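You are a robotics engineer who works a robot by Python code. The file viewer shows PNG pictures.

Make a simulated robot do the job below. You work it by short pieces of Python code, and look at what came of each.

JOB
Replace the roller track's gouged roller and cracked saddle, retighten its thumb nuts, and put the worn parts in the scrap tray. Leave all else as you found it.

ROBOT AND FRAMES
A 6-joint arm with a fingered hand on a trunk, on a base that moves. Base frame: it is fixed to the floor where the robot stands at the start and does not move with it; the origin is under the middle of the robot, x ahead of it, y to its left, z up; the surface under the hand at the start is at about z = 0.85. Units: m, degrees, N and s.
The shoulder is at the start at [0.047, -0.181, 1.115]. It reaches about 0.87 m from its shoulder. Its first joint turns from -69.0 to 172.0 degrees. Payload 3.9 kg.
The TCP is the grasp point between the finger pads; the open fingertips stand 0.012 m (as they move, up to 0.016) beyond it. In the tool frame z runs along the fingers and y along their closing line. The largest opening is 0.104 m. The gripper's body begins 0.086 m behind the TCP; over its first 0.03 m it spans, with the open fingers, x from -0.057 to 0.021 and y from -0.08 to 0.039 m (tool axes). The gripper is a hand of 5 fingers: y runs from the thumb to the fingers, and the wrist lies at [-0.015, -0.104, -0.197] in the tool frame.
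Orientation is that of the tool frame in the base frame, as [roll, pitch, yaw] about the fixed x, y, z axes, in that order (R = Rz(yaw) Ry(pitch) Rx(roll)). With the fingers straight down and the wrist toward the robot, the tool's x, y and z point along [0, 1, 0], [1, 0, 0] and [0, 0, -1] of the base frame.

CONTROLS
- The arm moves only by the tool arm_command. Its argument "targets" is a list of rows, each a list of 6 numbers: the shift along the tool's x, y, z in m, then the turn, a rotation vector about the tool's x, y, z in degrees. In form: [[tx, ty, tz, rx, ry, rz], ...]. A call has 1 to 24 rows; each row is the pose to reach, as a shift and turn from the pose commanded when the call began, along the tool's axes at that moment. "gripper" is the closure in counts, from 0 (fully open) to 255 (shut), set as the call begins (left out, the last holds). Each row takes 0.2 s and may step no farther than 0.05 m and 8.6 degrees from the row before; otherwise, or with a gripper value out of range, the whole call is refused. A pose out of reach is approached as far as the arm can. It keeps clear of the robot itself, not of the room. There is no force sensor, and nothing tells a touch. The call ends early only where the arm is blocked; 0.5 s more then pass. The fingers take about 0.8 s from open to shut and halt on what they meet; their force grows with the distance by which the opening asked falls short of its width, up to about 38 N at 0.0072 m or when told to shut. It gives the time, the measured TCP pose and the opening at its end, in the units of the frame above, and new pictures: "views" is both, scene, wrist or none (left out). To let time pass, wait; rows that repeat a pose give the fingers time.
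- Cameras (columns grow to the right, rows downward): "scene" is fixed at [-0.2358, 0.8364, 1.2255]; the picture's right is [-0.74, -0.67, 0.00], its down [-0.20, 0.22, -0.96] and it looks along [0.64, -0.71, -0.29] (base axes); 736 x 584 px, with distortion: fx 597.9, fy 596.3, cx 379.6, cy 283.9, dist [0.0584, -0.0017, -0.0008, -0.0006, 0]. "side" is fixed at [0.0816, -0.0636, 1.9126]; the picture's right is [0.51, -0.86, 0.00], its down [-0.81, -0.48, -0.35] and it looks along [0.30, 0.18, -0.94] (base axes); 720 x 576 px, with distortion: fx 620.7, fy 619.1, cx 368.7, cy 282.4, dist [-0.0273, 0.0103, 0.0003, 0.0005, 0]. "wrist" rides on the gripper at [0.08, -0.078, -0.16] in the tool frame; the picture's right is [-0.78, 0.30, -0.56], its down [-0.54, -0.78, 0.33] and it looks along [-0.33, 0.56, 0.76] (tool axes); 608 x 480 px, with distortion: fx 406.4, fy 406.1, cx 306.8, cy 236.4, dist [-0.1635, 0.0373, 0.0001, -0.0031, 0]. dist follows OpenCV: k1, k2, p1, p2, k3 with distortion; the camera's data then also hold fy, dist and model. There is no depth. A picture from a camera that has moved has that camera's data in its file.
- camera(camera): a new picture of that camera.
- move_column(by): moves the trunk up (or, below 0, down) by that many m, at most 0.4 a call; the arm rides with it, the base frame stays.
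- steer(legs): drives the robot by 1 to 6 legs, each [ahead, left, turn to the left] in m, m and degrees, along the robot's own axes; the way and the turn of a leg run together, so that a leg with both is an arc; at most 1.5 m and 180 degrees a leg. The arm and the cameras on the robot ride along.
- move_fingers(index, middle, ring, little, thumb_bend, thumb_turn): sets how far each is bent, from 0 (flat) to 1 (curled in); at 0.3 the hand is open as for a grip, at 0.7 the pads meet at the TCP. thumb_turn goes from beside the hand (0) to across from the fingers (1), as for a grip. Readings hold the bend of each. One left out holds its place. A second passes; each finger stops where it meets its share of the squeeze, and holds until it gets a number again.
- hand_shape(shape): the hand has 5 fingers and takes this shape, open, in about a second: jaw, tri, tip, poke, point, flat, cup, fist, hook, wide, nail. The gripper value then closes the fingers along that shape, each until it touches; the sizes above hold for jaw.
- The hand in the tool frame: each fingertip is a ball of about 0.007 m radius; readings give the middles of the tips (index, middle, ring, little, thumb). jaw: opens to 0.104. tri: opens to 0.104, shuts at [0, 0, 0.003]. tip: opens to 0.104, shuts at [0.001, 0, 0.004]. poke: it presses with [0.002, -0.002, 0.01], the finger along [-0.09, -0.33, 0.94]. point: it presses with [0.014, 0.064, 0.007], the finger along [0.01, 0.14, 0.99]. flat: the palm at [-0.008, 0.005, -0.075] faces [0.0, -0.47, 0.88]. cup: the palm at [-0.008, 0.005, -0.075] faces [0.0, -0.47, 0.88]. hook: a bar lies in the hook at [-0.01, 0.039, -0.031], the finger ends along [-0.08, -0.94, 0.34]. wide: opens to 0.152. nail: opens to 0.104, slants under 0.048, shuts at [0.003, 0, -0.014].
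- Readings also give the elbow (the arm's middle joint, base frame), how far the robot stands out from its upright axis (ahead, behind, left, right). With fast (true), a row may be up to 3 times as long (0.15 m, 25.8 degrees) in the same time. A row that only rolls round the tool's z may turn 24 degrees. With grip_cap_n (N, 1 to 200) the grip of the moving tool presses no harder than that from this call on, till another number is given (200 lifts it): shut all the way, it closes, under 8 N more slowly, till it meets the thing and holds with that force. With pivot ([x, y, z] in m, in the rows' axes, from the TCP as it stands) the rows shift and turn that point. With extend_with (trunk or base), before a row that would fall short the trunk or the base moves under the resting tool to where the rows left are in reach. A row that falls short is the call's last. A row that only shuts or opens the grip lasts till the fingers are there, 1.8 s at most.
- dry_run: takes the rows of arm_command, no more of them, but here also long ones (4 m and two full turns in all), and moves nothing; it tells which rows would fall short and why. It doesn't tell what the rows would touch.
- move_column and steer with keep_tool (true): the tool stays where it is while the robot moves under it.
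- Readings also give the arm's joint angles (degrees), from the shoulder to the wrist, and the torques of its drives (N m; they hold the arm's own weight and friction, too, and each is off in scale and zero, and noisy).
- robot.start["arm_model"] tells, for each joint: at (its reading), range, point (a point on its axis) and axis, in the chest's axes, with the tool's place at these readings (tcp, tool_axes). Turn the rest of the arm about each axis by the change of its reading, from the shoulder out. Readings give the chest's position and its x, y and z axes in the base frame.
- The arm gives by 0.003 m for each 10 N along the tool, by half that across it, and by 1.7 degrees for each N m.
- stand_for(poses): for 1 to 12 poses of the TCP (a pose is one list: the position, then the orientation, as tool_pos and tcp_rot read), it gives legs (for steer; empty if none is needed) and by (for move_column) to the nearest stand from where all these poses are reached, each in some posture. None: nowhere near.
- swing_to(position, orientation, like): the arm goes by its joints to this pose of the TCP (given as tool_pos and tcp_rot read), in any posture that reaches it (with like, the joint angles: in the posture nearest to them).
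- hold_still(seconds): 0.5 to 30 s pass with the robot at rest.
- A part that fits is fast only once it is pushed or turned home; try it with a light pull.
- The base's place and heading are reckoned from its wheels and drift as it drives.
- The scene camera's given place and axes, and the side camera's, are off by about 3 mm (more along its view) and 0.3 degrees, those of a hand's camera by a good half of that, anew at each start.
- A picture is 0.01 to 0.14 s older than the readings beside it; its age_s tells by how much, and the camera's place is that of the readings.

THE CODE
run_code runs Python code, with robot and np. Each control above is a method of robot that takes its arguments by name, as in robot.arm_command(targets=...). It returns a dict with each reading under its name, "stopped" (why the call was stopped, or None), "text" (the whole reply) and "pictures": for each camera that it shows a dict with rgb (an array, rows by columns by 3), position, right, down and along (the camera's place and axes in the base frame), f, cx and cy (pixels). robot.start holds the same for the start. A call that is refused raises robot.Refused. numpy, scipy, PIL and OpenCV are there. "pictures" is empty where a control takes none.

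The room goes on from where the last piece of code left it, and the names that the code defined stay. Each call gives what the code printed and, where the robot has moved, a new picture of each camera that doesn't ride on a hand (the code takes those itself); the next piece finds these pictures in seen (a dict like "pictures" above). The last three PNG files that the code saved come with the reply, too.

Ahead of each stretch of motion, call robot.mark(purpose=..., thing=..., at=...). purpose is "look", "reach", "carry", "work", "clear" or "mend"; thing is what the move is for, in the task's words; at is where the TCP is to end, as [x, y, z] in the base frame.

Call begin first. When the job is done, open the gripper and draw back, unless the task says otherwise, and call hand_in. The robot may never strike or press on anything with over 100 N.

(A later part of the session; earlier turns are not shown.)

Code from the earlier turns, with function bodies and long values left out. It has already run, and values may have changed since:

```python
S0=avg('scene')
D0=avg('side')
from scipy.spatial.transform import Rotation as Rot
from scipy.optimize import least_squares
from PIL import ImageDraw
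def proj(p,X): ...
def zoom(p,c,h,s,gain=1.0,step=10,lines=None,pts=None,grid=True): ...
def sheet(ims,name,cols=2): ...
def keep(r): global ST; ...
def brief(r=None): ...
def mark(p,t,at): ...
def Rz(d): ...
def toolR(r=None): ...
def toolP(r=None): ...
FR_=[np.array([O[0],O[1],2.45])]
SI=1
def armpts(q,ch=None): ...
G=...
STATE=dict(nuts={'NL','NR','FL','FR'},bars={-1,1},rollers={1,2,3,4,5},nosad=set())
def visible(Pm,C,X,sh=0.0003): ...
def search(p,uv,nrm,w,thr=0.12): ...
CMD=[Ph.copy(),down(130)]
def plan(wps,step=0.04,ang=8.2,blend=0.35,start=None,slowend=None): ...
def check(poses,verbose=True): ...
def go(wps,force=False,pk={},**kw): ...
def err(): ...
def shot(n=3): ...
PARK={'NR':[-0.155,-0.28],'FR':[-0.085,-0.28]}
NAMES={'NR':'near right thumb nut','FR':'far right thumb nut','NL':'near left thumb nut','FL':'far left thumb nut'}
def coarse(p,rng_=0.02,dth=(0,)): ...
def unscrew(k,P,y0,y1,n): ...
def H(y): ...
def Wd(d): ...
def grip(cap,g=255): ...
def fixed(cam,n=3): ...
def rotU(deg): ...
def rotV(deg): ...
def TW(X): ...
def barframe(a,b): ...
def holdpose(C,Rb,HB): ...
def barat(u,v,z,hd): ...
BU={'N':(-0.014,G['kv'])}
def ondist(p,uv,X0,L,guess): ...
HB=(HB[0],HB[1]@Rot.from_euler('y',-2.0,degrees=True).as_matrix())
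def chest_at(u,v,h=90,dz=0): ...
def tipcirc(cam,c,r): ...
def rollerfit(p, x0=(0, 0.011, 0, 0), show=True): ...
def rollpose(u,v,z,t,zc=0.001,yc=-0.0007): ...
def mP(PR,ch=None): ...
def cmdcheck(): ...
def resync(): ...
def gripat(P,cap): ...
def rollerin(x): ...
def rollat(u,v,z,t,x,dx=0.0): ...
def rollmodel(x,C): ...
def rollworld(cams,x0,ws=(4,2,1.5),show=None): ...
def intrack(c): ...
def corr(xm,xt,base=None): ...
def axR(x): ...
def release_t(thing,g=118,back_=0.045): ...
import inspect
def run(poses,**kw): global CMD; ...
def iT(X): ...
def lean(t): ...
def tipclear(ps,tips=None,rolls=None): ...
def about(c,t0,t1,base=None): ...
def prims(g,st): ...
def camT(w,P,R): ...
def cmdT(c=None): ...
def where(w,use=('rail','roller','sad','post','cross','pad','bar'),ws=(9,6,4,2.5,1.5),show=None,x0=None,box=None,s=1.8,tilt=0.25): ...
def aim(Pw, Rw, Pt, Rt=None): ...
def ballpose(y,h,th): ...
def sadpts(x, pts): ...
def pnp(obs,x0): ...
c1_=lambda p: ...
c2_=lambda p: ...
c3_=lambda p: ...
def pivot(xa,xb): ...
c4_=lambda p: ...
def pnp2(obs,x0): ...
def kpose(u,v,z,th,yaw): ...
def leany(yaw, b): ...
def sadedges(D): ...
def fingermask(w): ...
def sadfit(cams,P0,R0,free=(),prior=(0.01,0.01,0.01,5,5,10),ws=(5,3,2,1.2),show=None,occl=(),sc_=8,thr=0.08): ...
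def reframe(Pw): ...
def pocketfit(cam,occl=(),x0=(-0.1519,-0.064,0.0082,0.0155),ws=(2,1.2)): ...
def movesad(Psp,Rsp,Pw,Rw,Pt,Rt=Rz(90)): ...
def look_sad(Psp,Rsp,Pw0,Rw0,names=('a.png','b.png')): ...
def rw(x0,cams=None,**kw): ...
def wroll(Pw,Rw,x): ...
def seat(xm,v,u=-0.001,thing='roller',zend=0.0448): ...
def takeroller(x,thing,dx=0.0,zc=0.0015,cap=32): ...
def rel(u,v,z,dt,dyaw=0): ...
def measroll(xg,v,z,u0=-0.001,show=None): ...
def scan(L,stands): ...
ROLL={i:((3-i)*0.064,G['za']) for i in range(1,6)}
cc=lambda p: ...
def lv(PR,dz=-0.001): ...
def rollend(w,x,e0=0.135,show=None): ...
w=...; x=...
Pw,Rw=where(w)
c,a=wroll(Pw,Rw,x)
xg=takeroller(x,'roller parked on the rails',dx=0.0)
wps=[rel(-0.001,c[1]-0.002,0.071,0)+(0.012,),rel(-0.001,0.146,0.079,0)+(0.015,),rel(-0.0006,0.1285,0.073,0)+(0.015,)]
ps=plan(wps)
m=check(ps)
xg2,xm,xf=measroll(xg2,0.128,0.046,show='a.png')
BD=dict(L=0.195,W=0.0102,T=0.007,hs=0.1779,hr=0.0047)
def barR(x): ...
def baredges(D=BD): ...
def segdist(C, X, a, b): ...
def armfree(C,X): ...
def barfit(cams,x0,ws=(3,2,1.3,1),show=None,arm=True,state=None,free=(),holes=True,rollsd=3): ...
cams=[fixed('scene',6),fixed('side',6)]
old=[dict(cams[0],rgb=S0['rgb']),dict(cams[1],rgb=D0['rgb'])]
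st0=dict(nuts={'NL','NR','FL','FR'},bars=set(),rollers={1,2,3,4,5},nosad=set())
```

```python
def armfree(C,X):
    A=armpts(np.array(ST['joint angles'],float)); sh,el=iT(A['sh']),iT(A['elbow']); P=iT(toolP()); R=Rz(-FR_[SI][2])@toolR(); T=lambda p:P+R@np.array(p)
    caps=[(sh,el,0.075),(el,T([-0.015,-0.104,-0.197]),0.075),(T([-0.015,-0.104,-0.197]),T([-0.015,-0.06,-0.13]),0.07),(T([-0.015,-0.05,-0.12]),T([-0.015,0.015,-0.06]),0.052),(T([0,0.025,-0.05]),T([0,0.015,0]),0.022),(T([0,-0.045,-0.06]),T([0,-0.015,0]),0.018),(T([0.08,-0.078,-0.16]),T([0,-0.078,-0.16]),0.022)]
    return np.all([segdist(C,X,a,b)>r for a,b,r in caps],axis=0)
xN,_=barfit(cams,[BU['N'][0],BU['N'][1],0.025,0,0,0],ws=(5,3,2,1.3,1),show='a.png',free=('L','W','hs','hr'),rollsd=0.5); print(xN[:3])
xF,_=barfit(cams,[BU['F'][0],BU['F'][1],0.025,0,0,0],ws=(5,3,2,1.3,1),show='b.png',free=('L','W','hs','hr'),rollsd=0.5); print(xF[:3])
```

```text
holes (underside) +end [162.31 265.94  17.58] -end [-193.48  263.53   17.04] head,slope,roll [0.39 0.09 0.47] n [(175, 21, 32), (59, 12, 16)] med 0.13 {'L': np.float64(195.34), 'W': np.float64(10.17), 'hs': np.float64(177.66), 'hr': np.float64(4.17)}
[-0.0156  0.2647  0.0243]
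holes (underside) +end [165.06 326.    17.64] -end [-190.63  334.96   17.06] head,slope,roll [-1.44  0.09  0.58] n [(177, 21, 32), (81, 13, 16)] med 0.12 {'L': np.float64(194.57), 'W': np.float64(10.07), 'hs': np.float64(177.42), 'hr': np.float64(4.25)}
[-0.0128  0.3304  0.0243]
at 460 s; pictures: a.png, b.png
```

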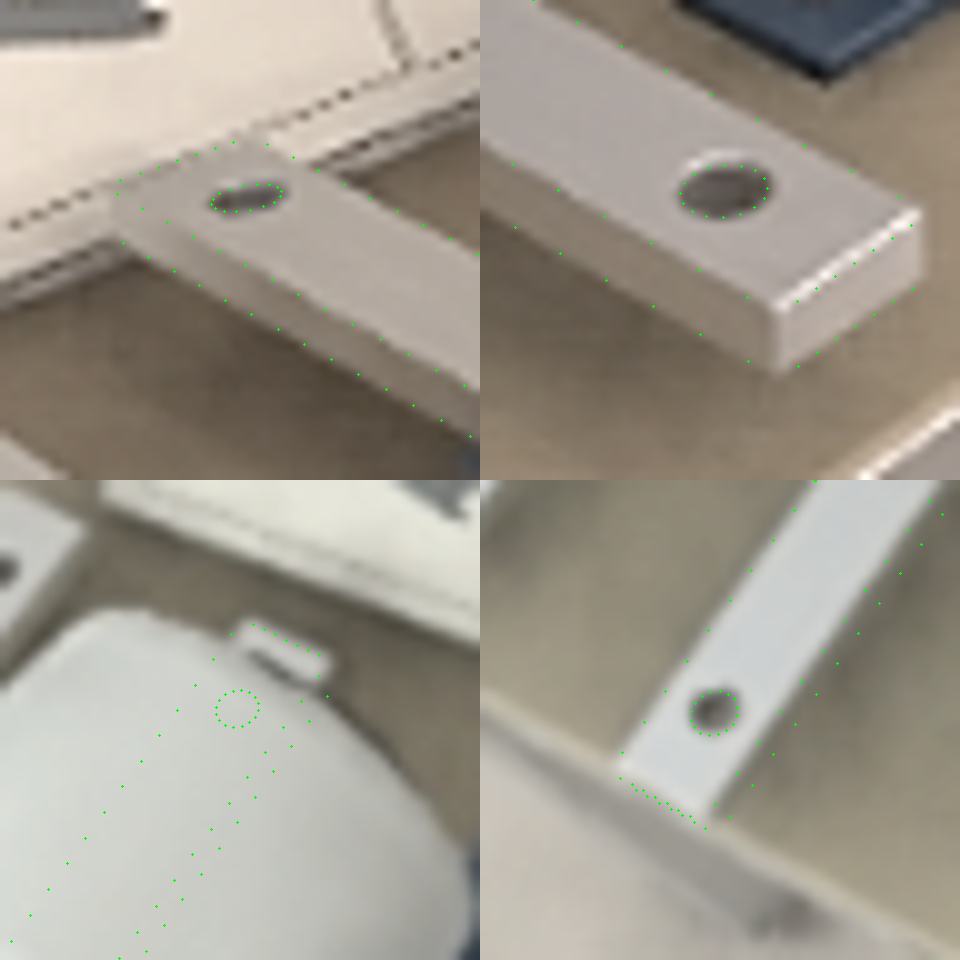

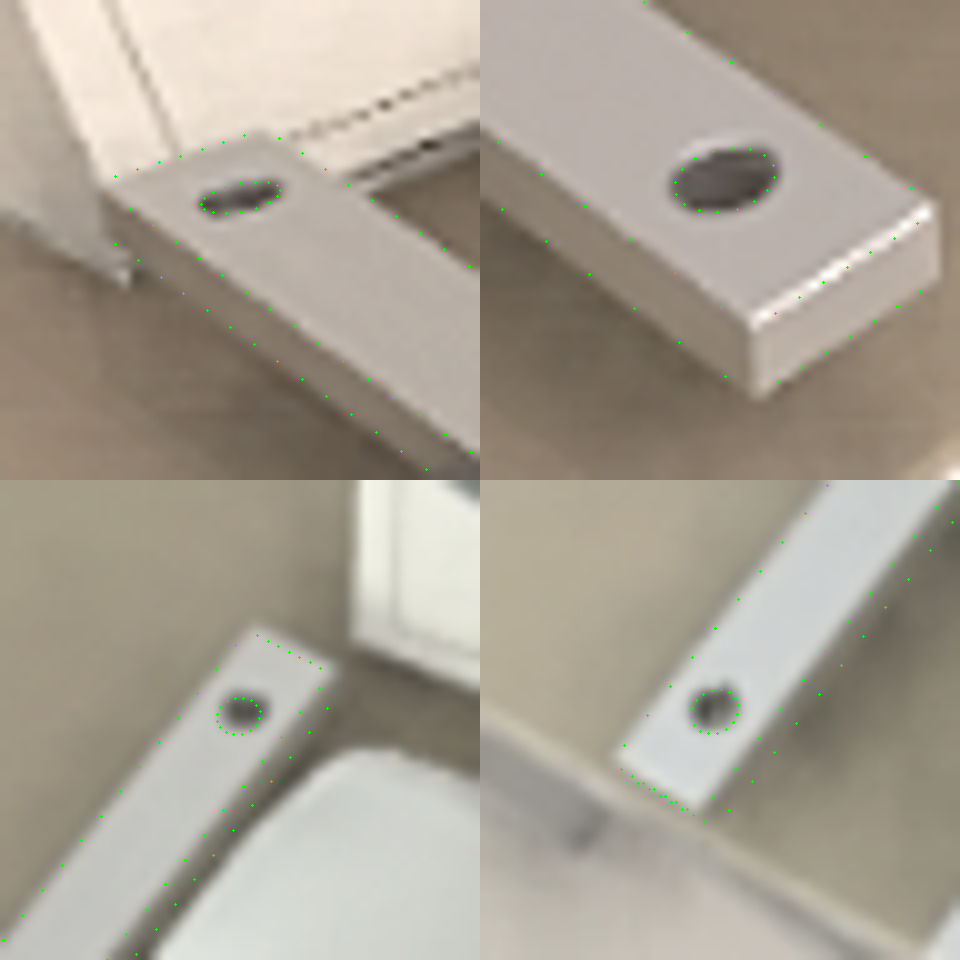

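```python
BD.update(hr=0.0043); ROLL[1]=(0.128,G['za'])
zt=CMD[1][:,2].copy(); Pa=CMD[0].copy(); mark('clear','roller parked on the rails',Pa-zt*0.03)
r=run([(Pa-zt*s,CMD[1]) for s in (0.0005,0.0015,0.012,0.028)],gripper=122)
gF=xF[:3]+barR(xF)@[-0.032,0,0]; yF=180+np.degrees(xF[3])
mark('reach','far retaining bar',TW(gF))
wps=[(TW([-0.003,0.160,0.100]),lean(-18),0.03),(TW([-0.03,0.27,0.092]),lean(-4)),(TW(gF+[0,0,0.033]),H(yF-0.5),0.03)]
ps=plan(wps); m=check(ps); print(tipclear(ps).min(1))
if m>5:
    r=run(ps[:3]); r=run(ps[3:],gripper=160); print(err())
    w=shot(); Pw,Rw=where(w,show='a.png'); qw=camT(w,Pw,Rw)
    xw,_=barfit([qw],xF,ws=(3,2,1),rollsd=0.3); print('bar by wrist',(xw[:3]*1e3).round(1),'in tool',((xw[:3]-Pw)@Rw*1e3).round(1))
    cams=[fixed('scene',6),fixed('side',6)]
    for i in range(1,6): STATE['rollers'].discard(i); rw([-0.001,(3-i)*0.064,0.046,0,0],cams,ws=(1.5,1,1)); STATE['rollers'].add(i)
```

```text
rows 8 min margin 21.3 at 0 max dq 8.0 lowest elbow [-0.1102 -0.1228  1.0772]
[ 17.9  26.8  37.2  60.6  87.5 108.2 128.5 136.6]
(array([-1.2, -1.9, -6.2]), array([-0.88, -0.63,  0.73]))
tool in track mm [-48.4 329.4  54.5] minus command [-3.6 -1.8 -2.8] rot-cmd [-0.87 -0.57  0.48] minus reading [-2.3  0.   3.4] n 205 med 0.43
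holes (underside) +end [163.5  337.46 -13.89] -end [-190.42  332.48   22.31] head,slope,roll [ 0.81 -5.84  0.57] n [(83, 0, 16)] med 0.28 {}
bar by wrist [-12.7 334.9  11.2] in tool [-35.    7.1  43.6]
roller u,v,z mm [ -1.  128.4  46.2] yaw,pitch [-0.09 -0.2 ] n [115, 93] med 0.12
roller u,v,z mm [-2.6 63.2 46. ] yaw,pitch [-0.04 -0.1 ] n [62, 91] med 0.15
roller u,v,z mm [-1.7 -0.6 46. ] yaw,pitch [0.08 0.01] n [61, 99] med 0.21
roller u,v,z mm [ -1.9 -63.3  46. ] yaw,pitch [0.04 0.02] n [62, 110] med 0.19
roller u,v,z mm [  -2.6 -127.6   46. ] yaw,pitch [0.16 0.07] n [59, 120] med 0.19
at 466 s; pictures: scene, side, a.png
```

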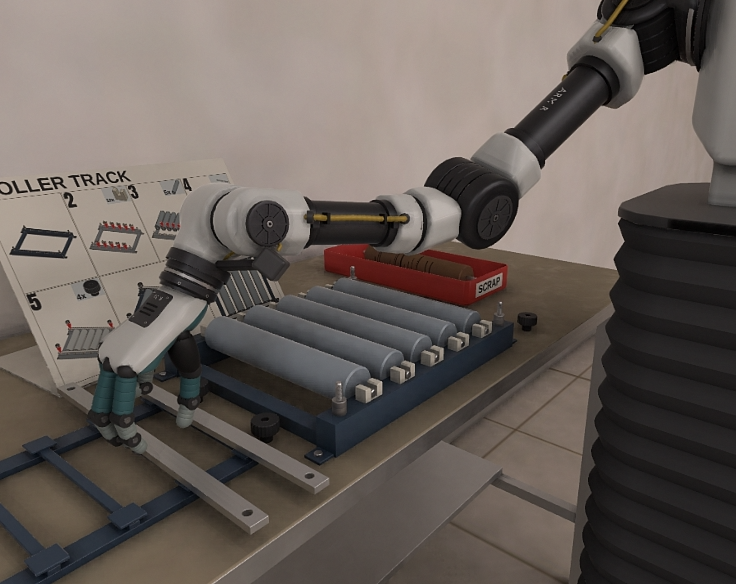

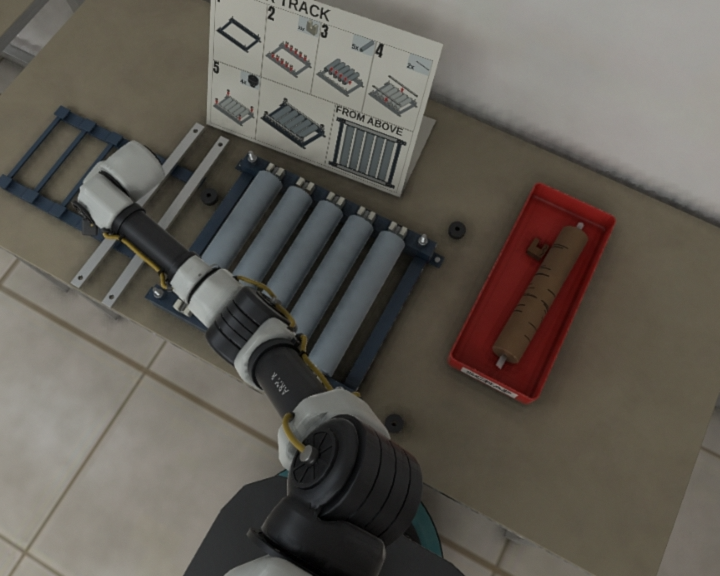

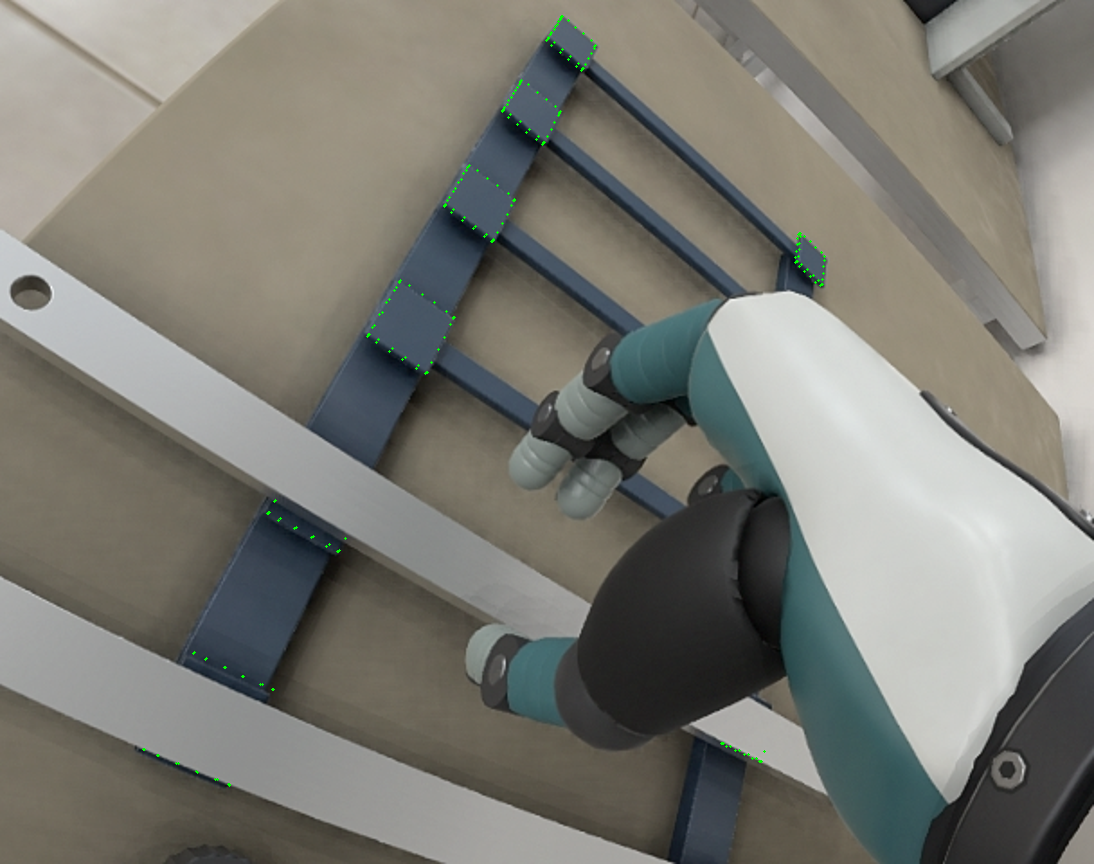

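```python
sc=cams[0]; tips=np.array(ST['fingertips'])[[0,1,4]]; t=np.linspace(0,2*np.pi,40)[:,None]
def rings(cam,P,R,tips,r=0.007): return [P+R@p+r*(np.cos(t)*cam['right']+np.sin(t)*cam['down']) for p in tips]
zoom(sc,(155,425),(60,40),9,1.5,grid=False,lines=rings(sc,Pw,Rw,tips)).save('a.png')
qw=camT(w,Pw,Rw); X,Tn,nm=baredges(); Xw=xF[:3]+X@barR(xF).T
zoom(qw,(170,270),(170,150),3.2,1.3,grid=False,lines=[Xw[:60],Xw[67:127],Xw[134:194],Xw[-16:]]).save('b.png')
```

```text
at 466 s; pictures: a.png, b.png
```

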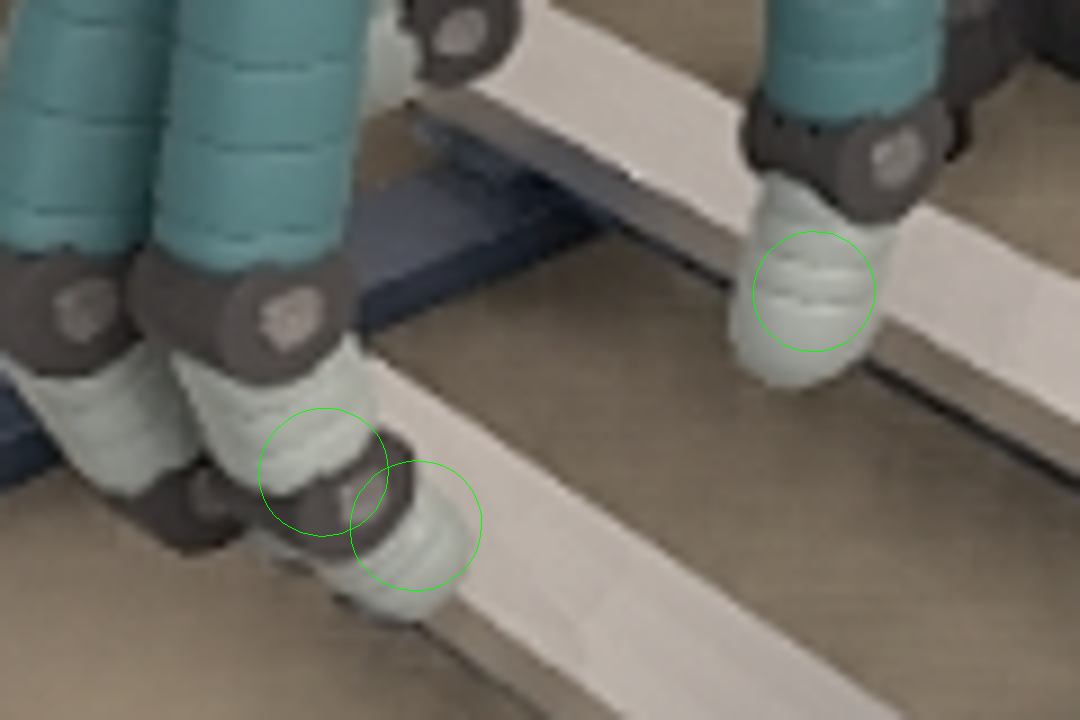

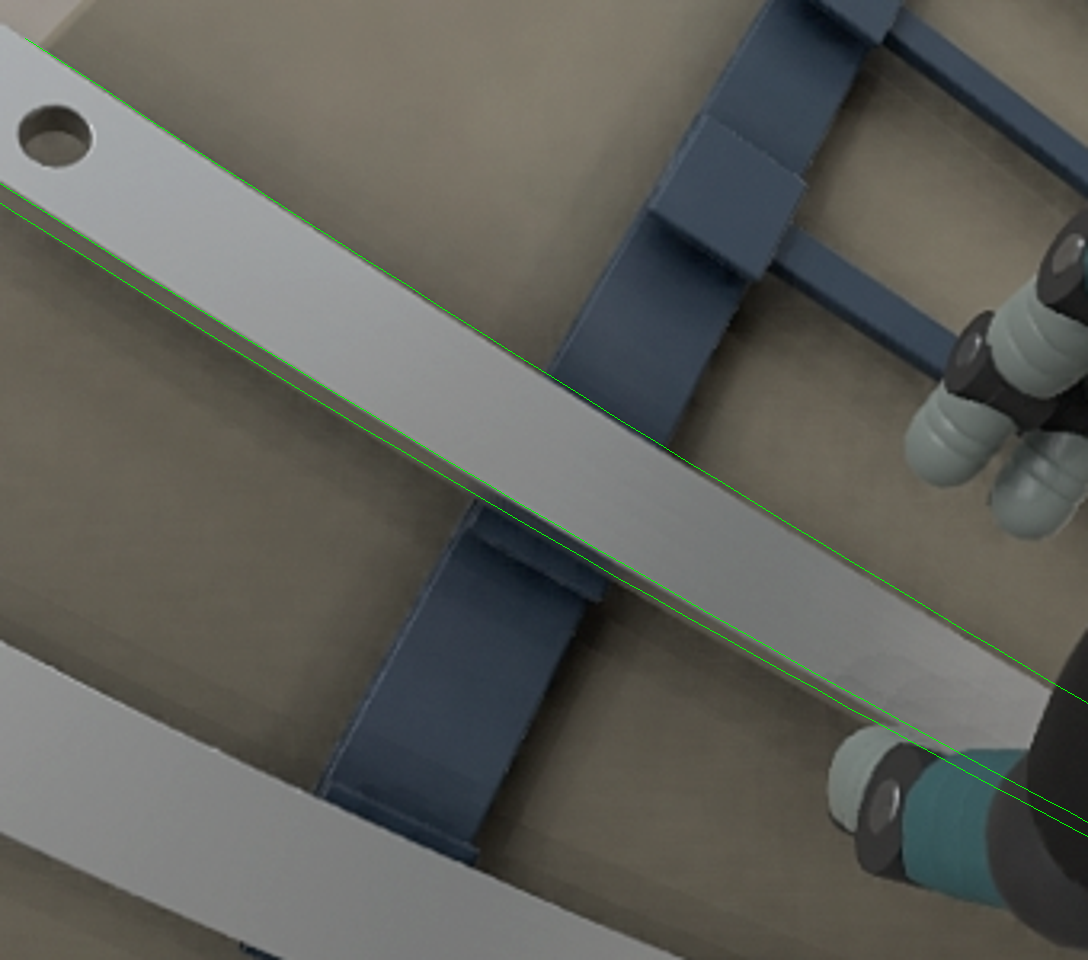

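```python
import inspect
print(HB)
print(STATE)
print(cmdT())
```

```text
(array([-0.0319, -0.003 ,  0.002 ]), array([[ 0.9936,  0.    , -0.1132],
       [-0.    , -1.    ,  0.    ],
       [-0.1132, -0.    , -0.9936]]))
{'nuts': set(), 'bars': set(), 'rollers': {1, 2, 3, 4, 5}, 'nosad': set(), 'spare': set(), 'parked': {(-0.014, np.float64(0.26585148952931387)), (-0.014, np.float64(0.3321268207056399))}, 'extra': set()}
(array([-0.0448,  0.3312,  0.0573]), array([[-0.9994,  0.0339,  0.    ],
       [ 0.0339,  0.9994,  0.    ],
       [-0.    ,  0.    , -1.    ]]))
at 466 s; pictures: none, as the robot has not moved
```

```python
from PIL import Image
w=shot(); sc=fixed('scene'); sd=fixed('side')
Image.fromarray(np.clip(w['rgb'],0,255).astype(np.uint8)).resize((1216,960)).save('w.png')
Image.fromarray(np.clip(sc['rgb'],0,255).astype(np.uint8)).resize((1472,1168)).save('sc.png')
Image.fromarray(np.clip(sd['rgb'],0,255).astype(np.uint8)).resize((1440,1152)).save('sd.png')
print(BD)
```

```text
{'L': 0.195, 'W': 0.0102, 'T': 0.007, 'hs': 0.1779, 'hr': 0.0043}
at 466 s; pictures: w.png, sc.png, sd.png
```

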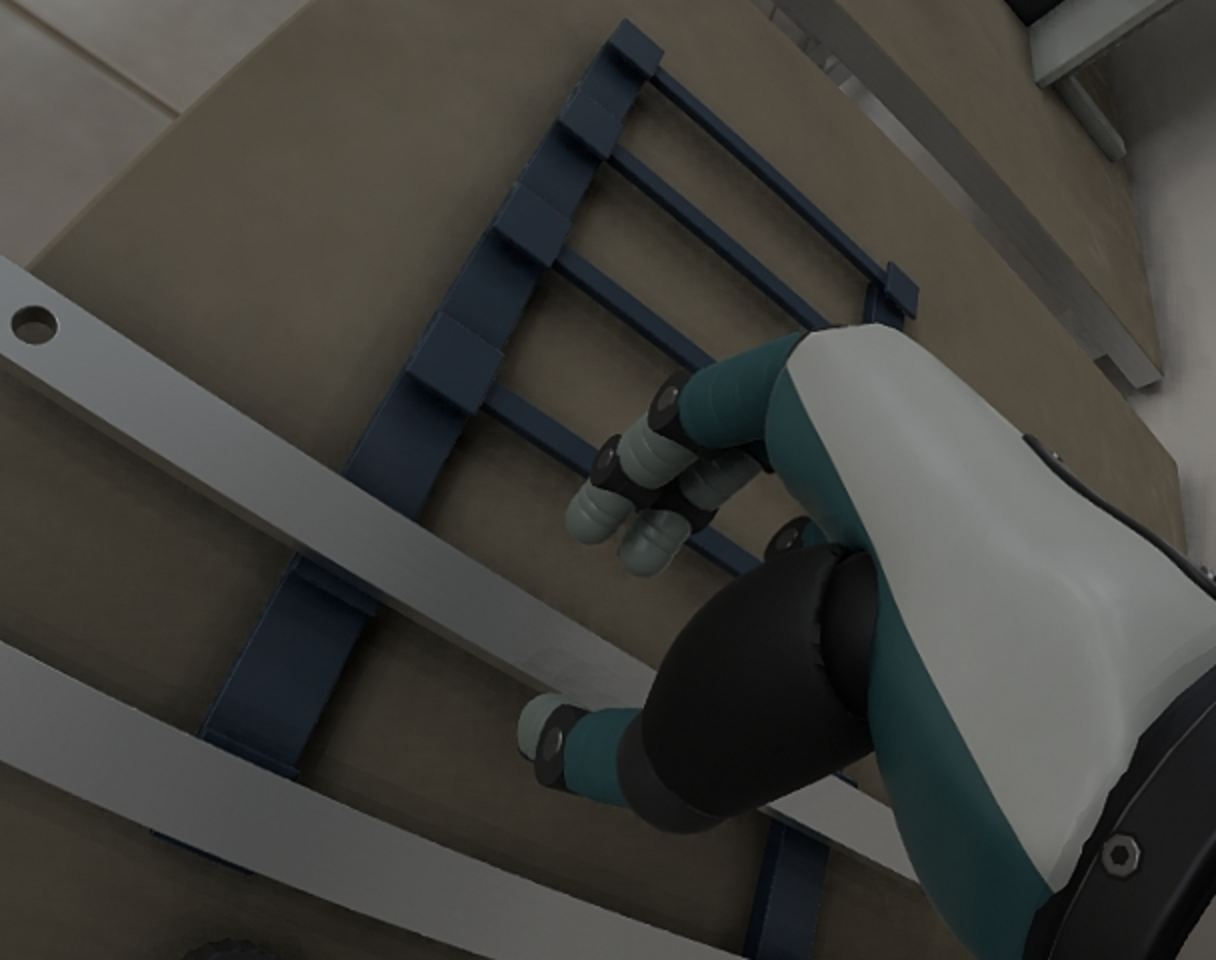

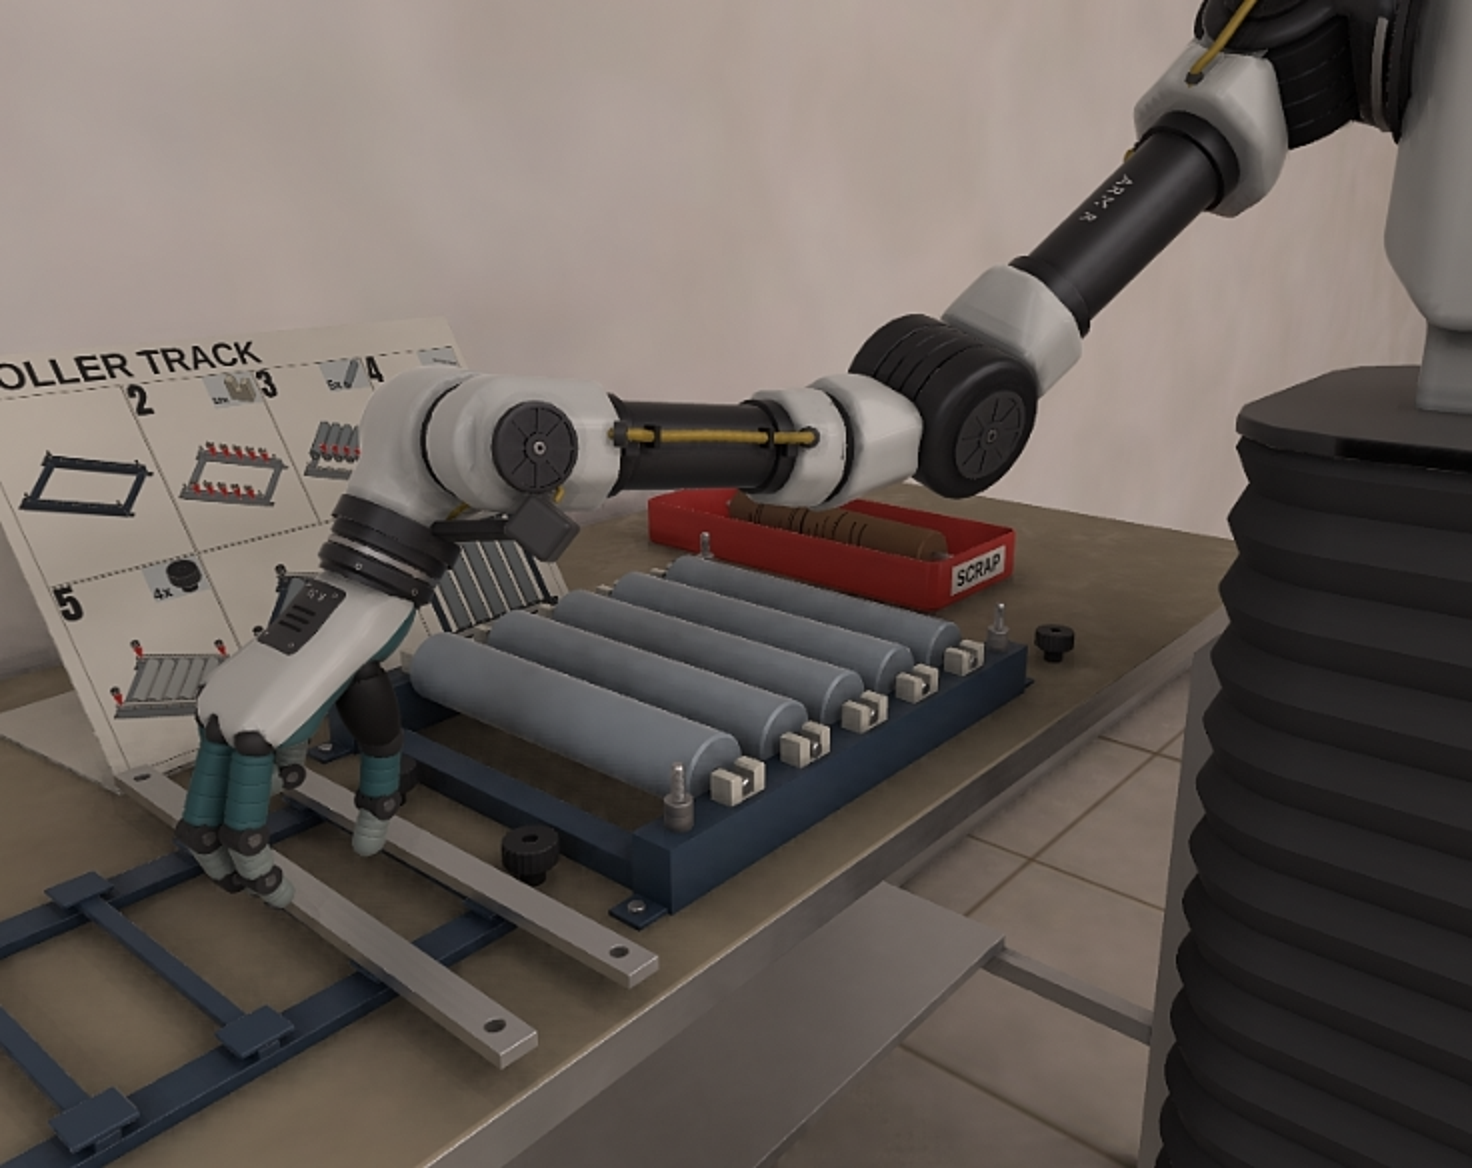

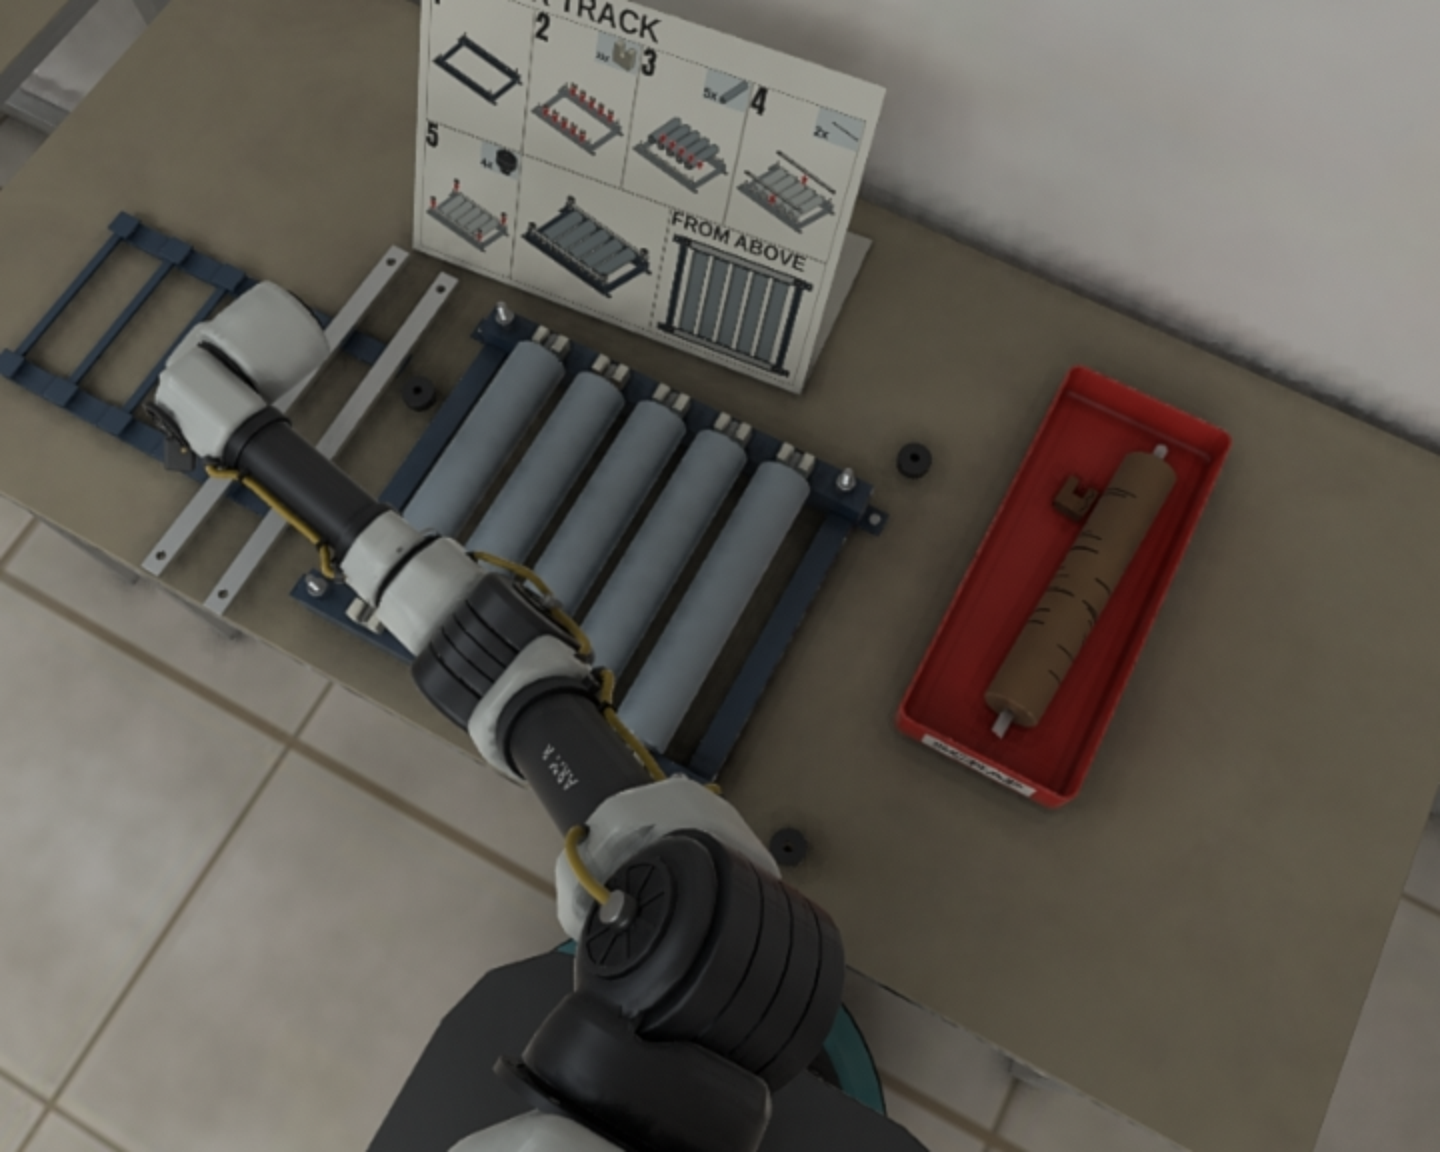

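```python
Pc,Rc=cmdT()
P=CMD[0]+Wd([0.0015,0.0005,-0.0265])
mark('reach','far retaining bar',P)
r=go([(P,CMD[1],0.015)])
w=shot(); sc=fixed('scene')
Pw,Rw=where(w)
print(np.array(ST['fingertips']))
tips=[iT(toolP())+Rz(-FR_[SI][2])@toolR()@np.array(t) for t in ST['fingertips']]
print(np.array(tips)*1e3, iT(toolP())*1e3)
im=zoom(sc,proj(sc,[-0.045,0.331,0.03]),(60,45),10,1.5,grid=False,pts=[tips[0],tips[1],tips[4]]); im.save('a.png')
zoom(w,(304,300),(120,100),5,2,grid=False).save('w.png')
```

```text
rows 4 min margin 43.0 at 3 max dq 2.0 lowest elbow [-0.1628 -0.0585  1.099 ]
tool in track mm [-46.1 329.9  29.3] minus command [-2.8 -1.8 -1.4] rot-cmd [-1.16 -0.51  0.86] minus reading [-0.3  0.6  4.3] n 195 med 0.23
[[ 0.0088  0.0262  0.0038]
 [-0.0091  0.0273  0.0041]
 [-0.0246 -0.0073 -0.0557]
 [-0.0357 -0.0083 -0.062 ]
 [-0.0006 -0.0271  0.0032]]
[[-53.9746 355.6687  20.697 ]
 [-36.0533 356.3879  20.5672]
 [-21.8955 322.4269  81.0623]
 [-10.8835 321.2947  87.4932]
 [-45.7104 302.1995  22.2325]] [-45.7696 329.3536  25.    ]
at 467 s; pictures: scene, side, a.png, w.png
```

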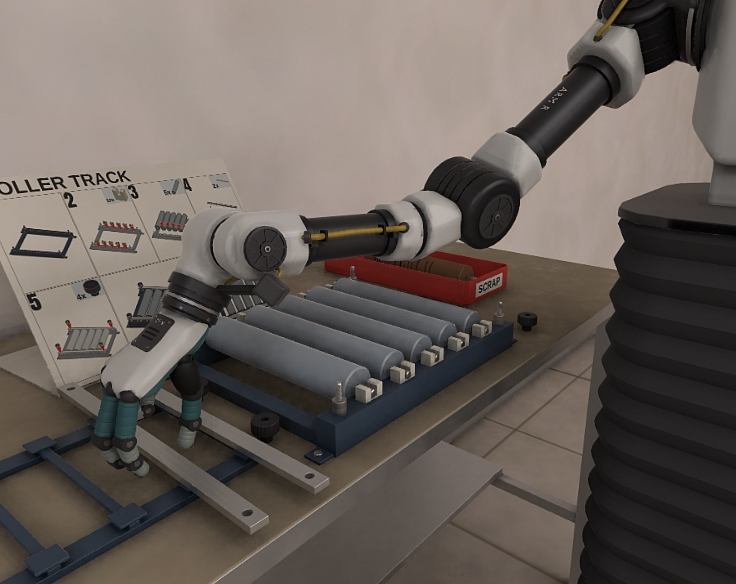

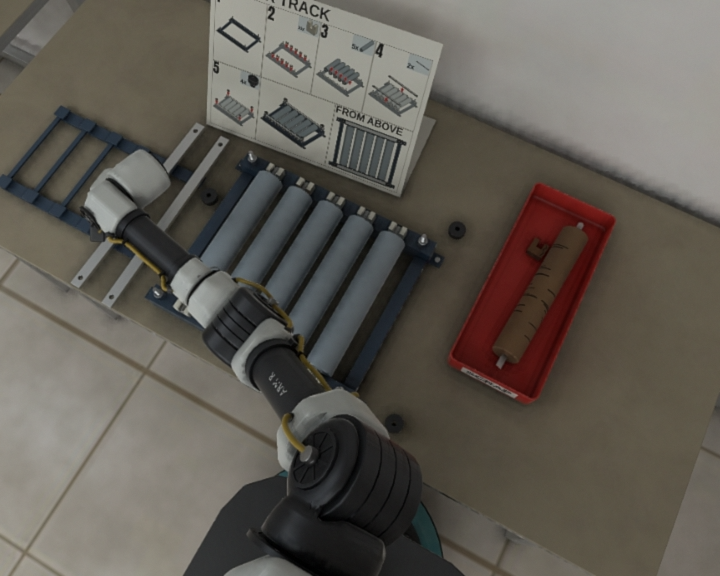

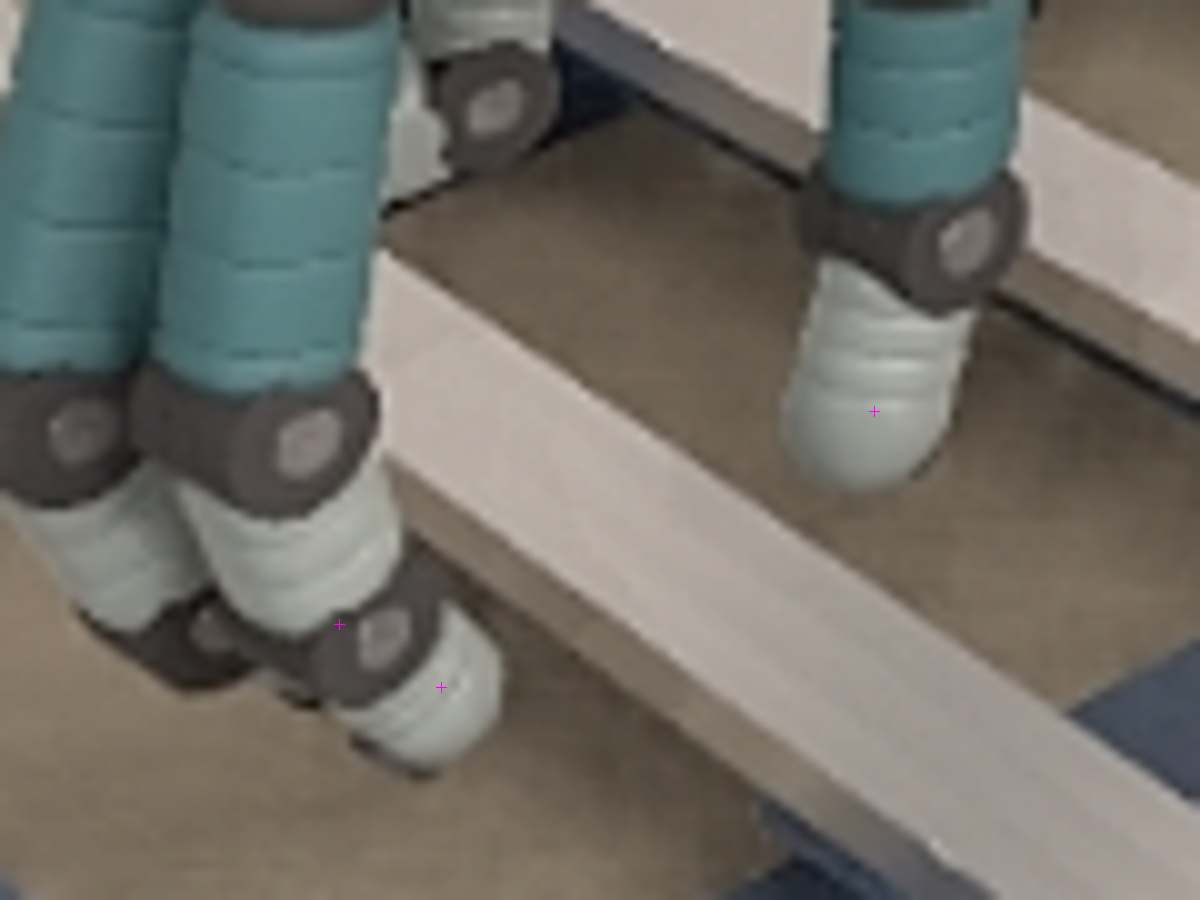

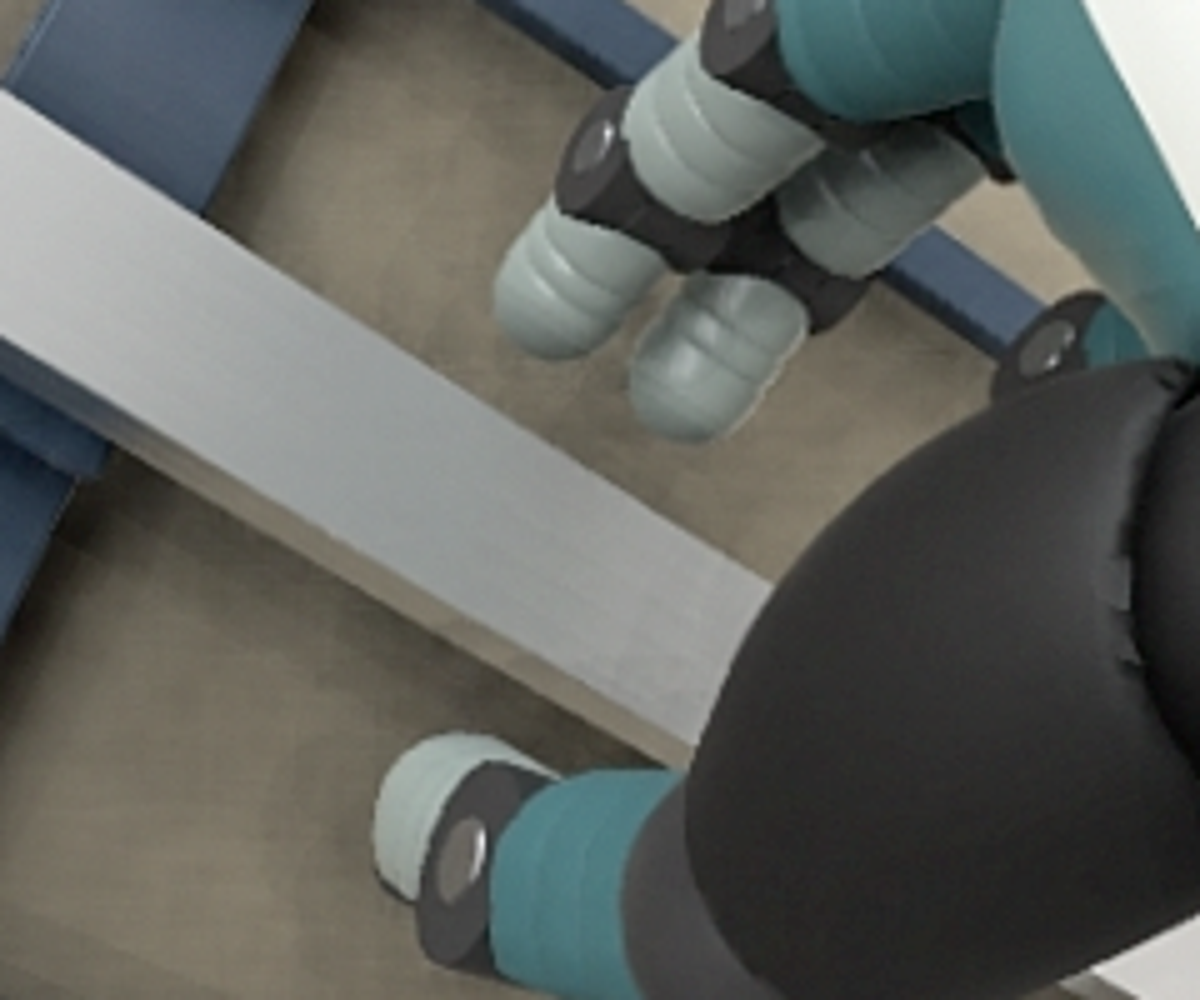

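```python
r=gripat(CMD[0]+Wd([0.0005,0.0015,-0.0007]),38)
print(brief(r))
w=shot(); sc=fixed('scene'); sd=fixed('side')
print(np.array(ST['fingertips'])*1e3, iT(toolP())*1e3)
print(xF)
x1,Hs=barfit([sc,sd],xF,show='b.png'); print(x1)
tips=[iT(toolP())+Rz(-FR_[SI][2])@toolR()@np.array(t) for t in ST['fingertips']]
print(np.array(tips)*1e3)
im=zoom(sc,proj(sc,[-0.045,0.331,0.03]),(60,45),10,1.5,grid=False,pts=[tips[0],tips[1],tips[4]]); im.save('a.png')
zoom(w,(304,300),(120,100),5,2,grid=False).save('w.png')
```

```text
t 468.7 stop None pos [0.2848, 0.5914, 0.8758] rot [-179.1, 0.6, -177.9] w 0.0154 
  q [41.9, 19.5, 0.0, 49.5, 21.6, -57.1, -13.4] tq [13.06, 4.1, -0.28, 7.52, -0.6, 0.81, 0.16] base [-0.0941, -0.0556, 93.3] chest [-0.0876, -0.0842, 1.3133]
None
[[  8.7  14.9   4.6]
 [ -8.9  16.1   4.2]
 [-24.9  -7.1 -56.4]
 [-36.2  -8.4 -63.2]
 [ -0.5 -13.4   3.1]] [-45.4125 330.3347  25.8   ]
[-0.0128  0.3304  0.0243 -0.0252  0.0016  0.0102]
holes (underside) +end [165.66 325.06  17.29] -end [-189.94  337.01   16.83] head,slope,roll [-1.92  0.07  0.95] n [(81, 20, 31), (51, 20, 27)] med 0.2 {}
[-0.0122  0.3309  0.0241 -0.0336  0.0013  0.0166]
[[-53.7484 345.3388  20.8757]
 [-36.1319 346.1755  21.4411]
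 [-21.2413 323.6127  82.5622]
 [-10.0409 322.1844  89.4998]
 [-45.1646 316.8795  22.9163]]
at 469 s; pictures: scene, side, b.png, a.png, w.png
```

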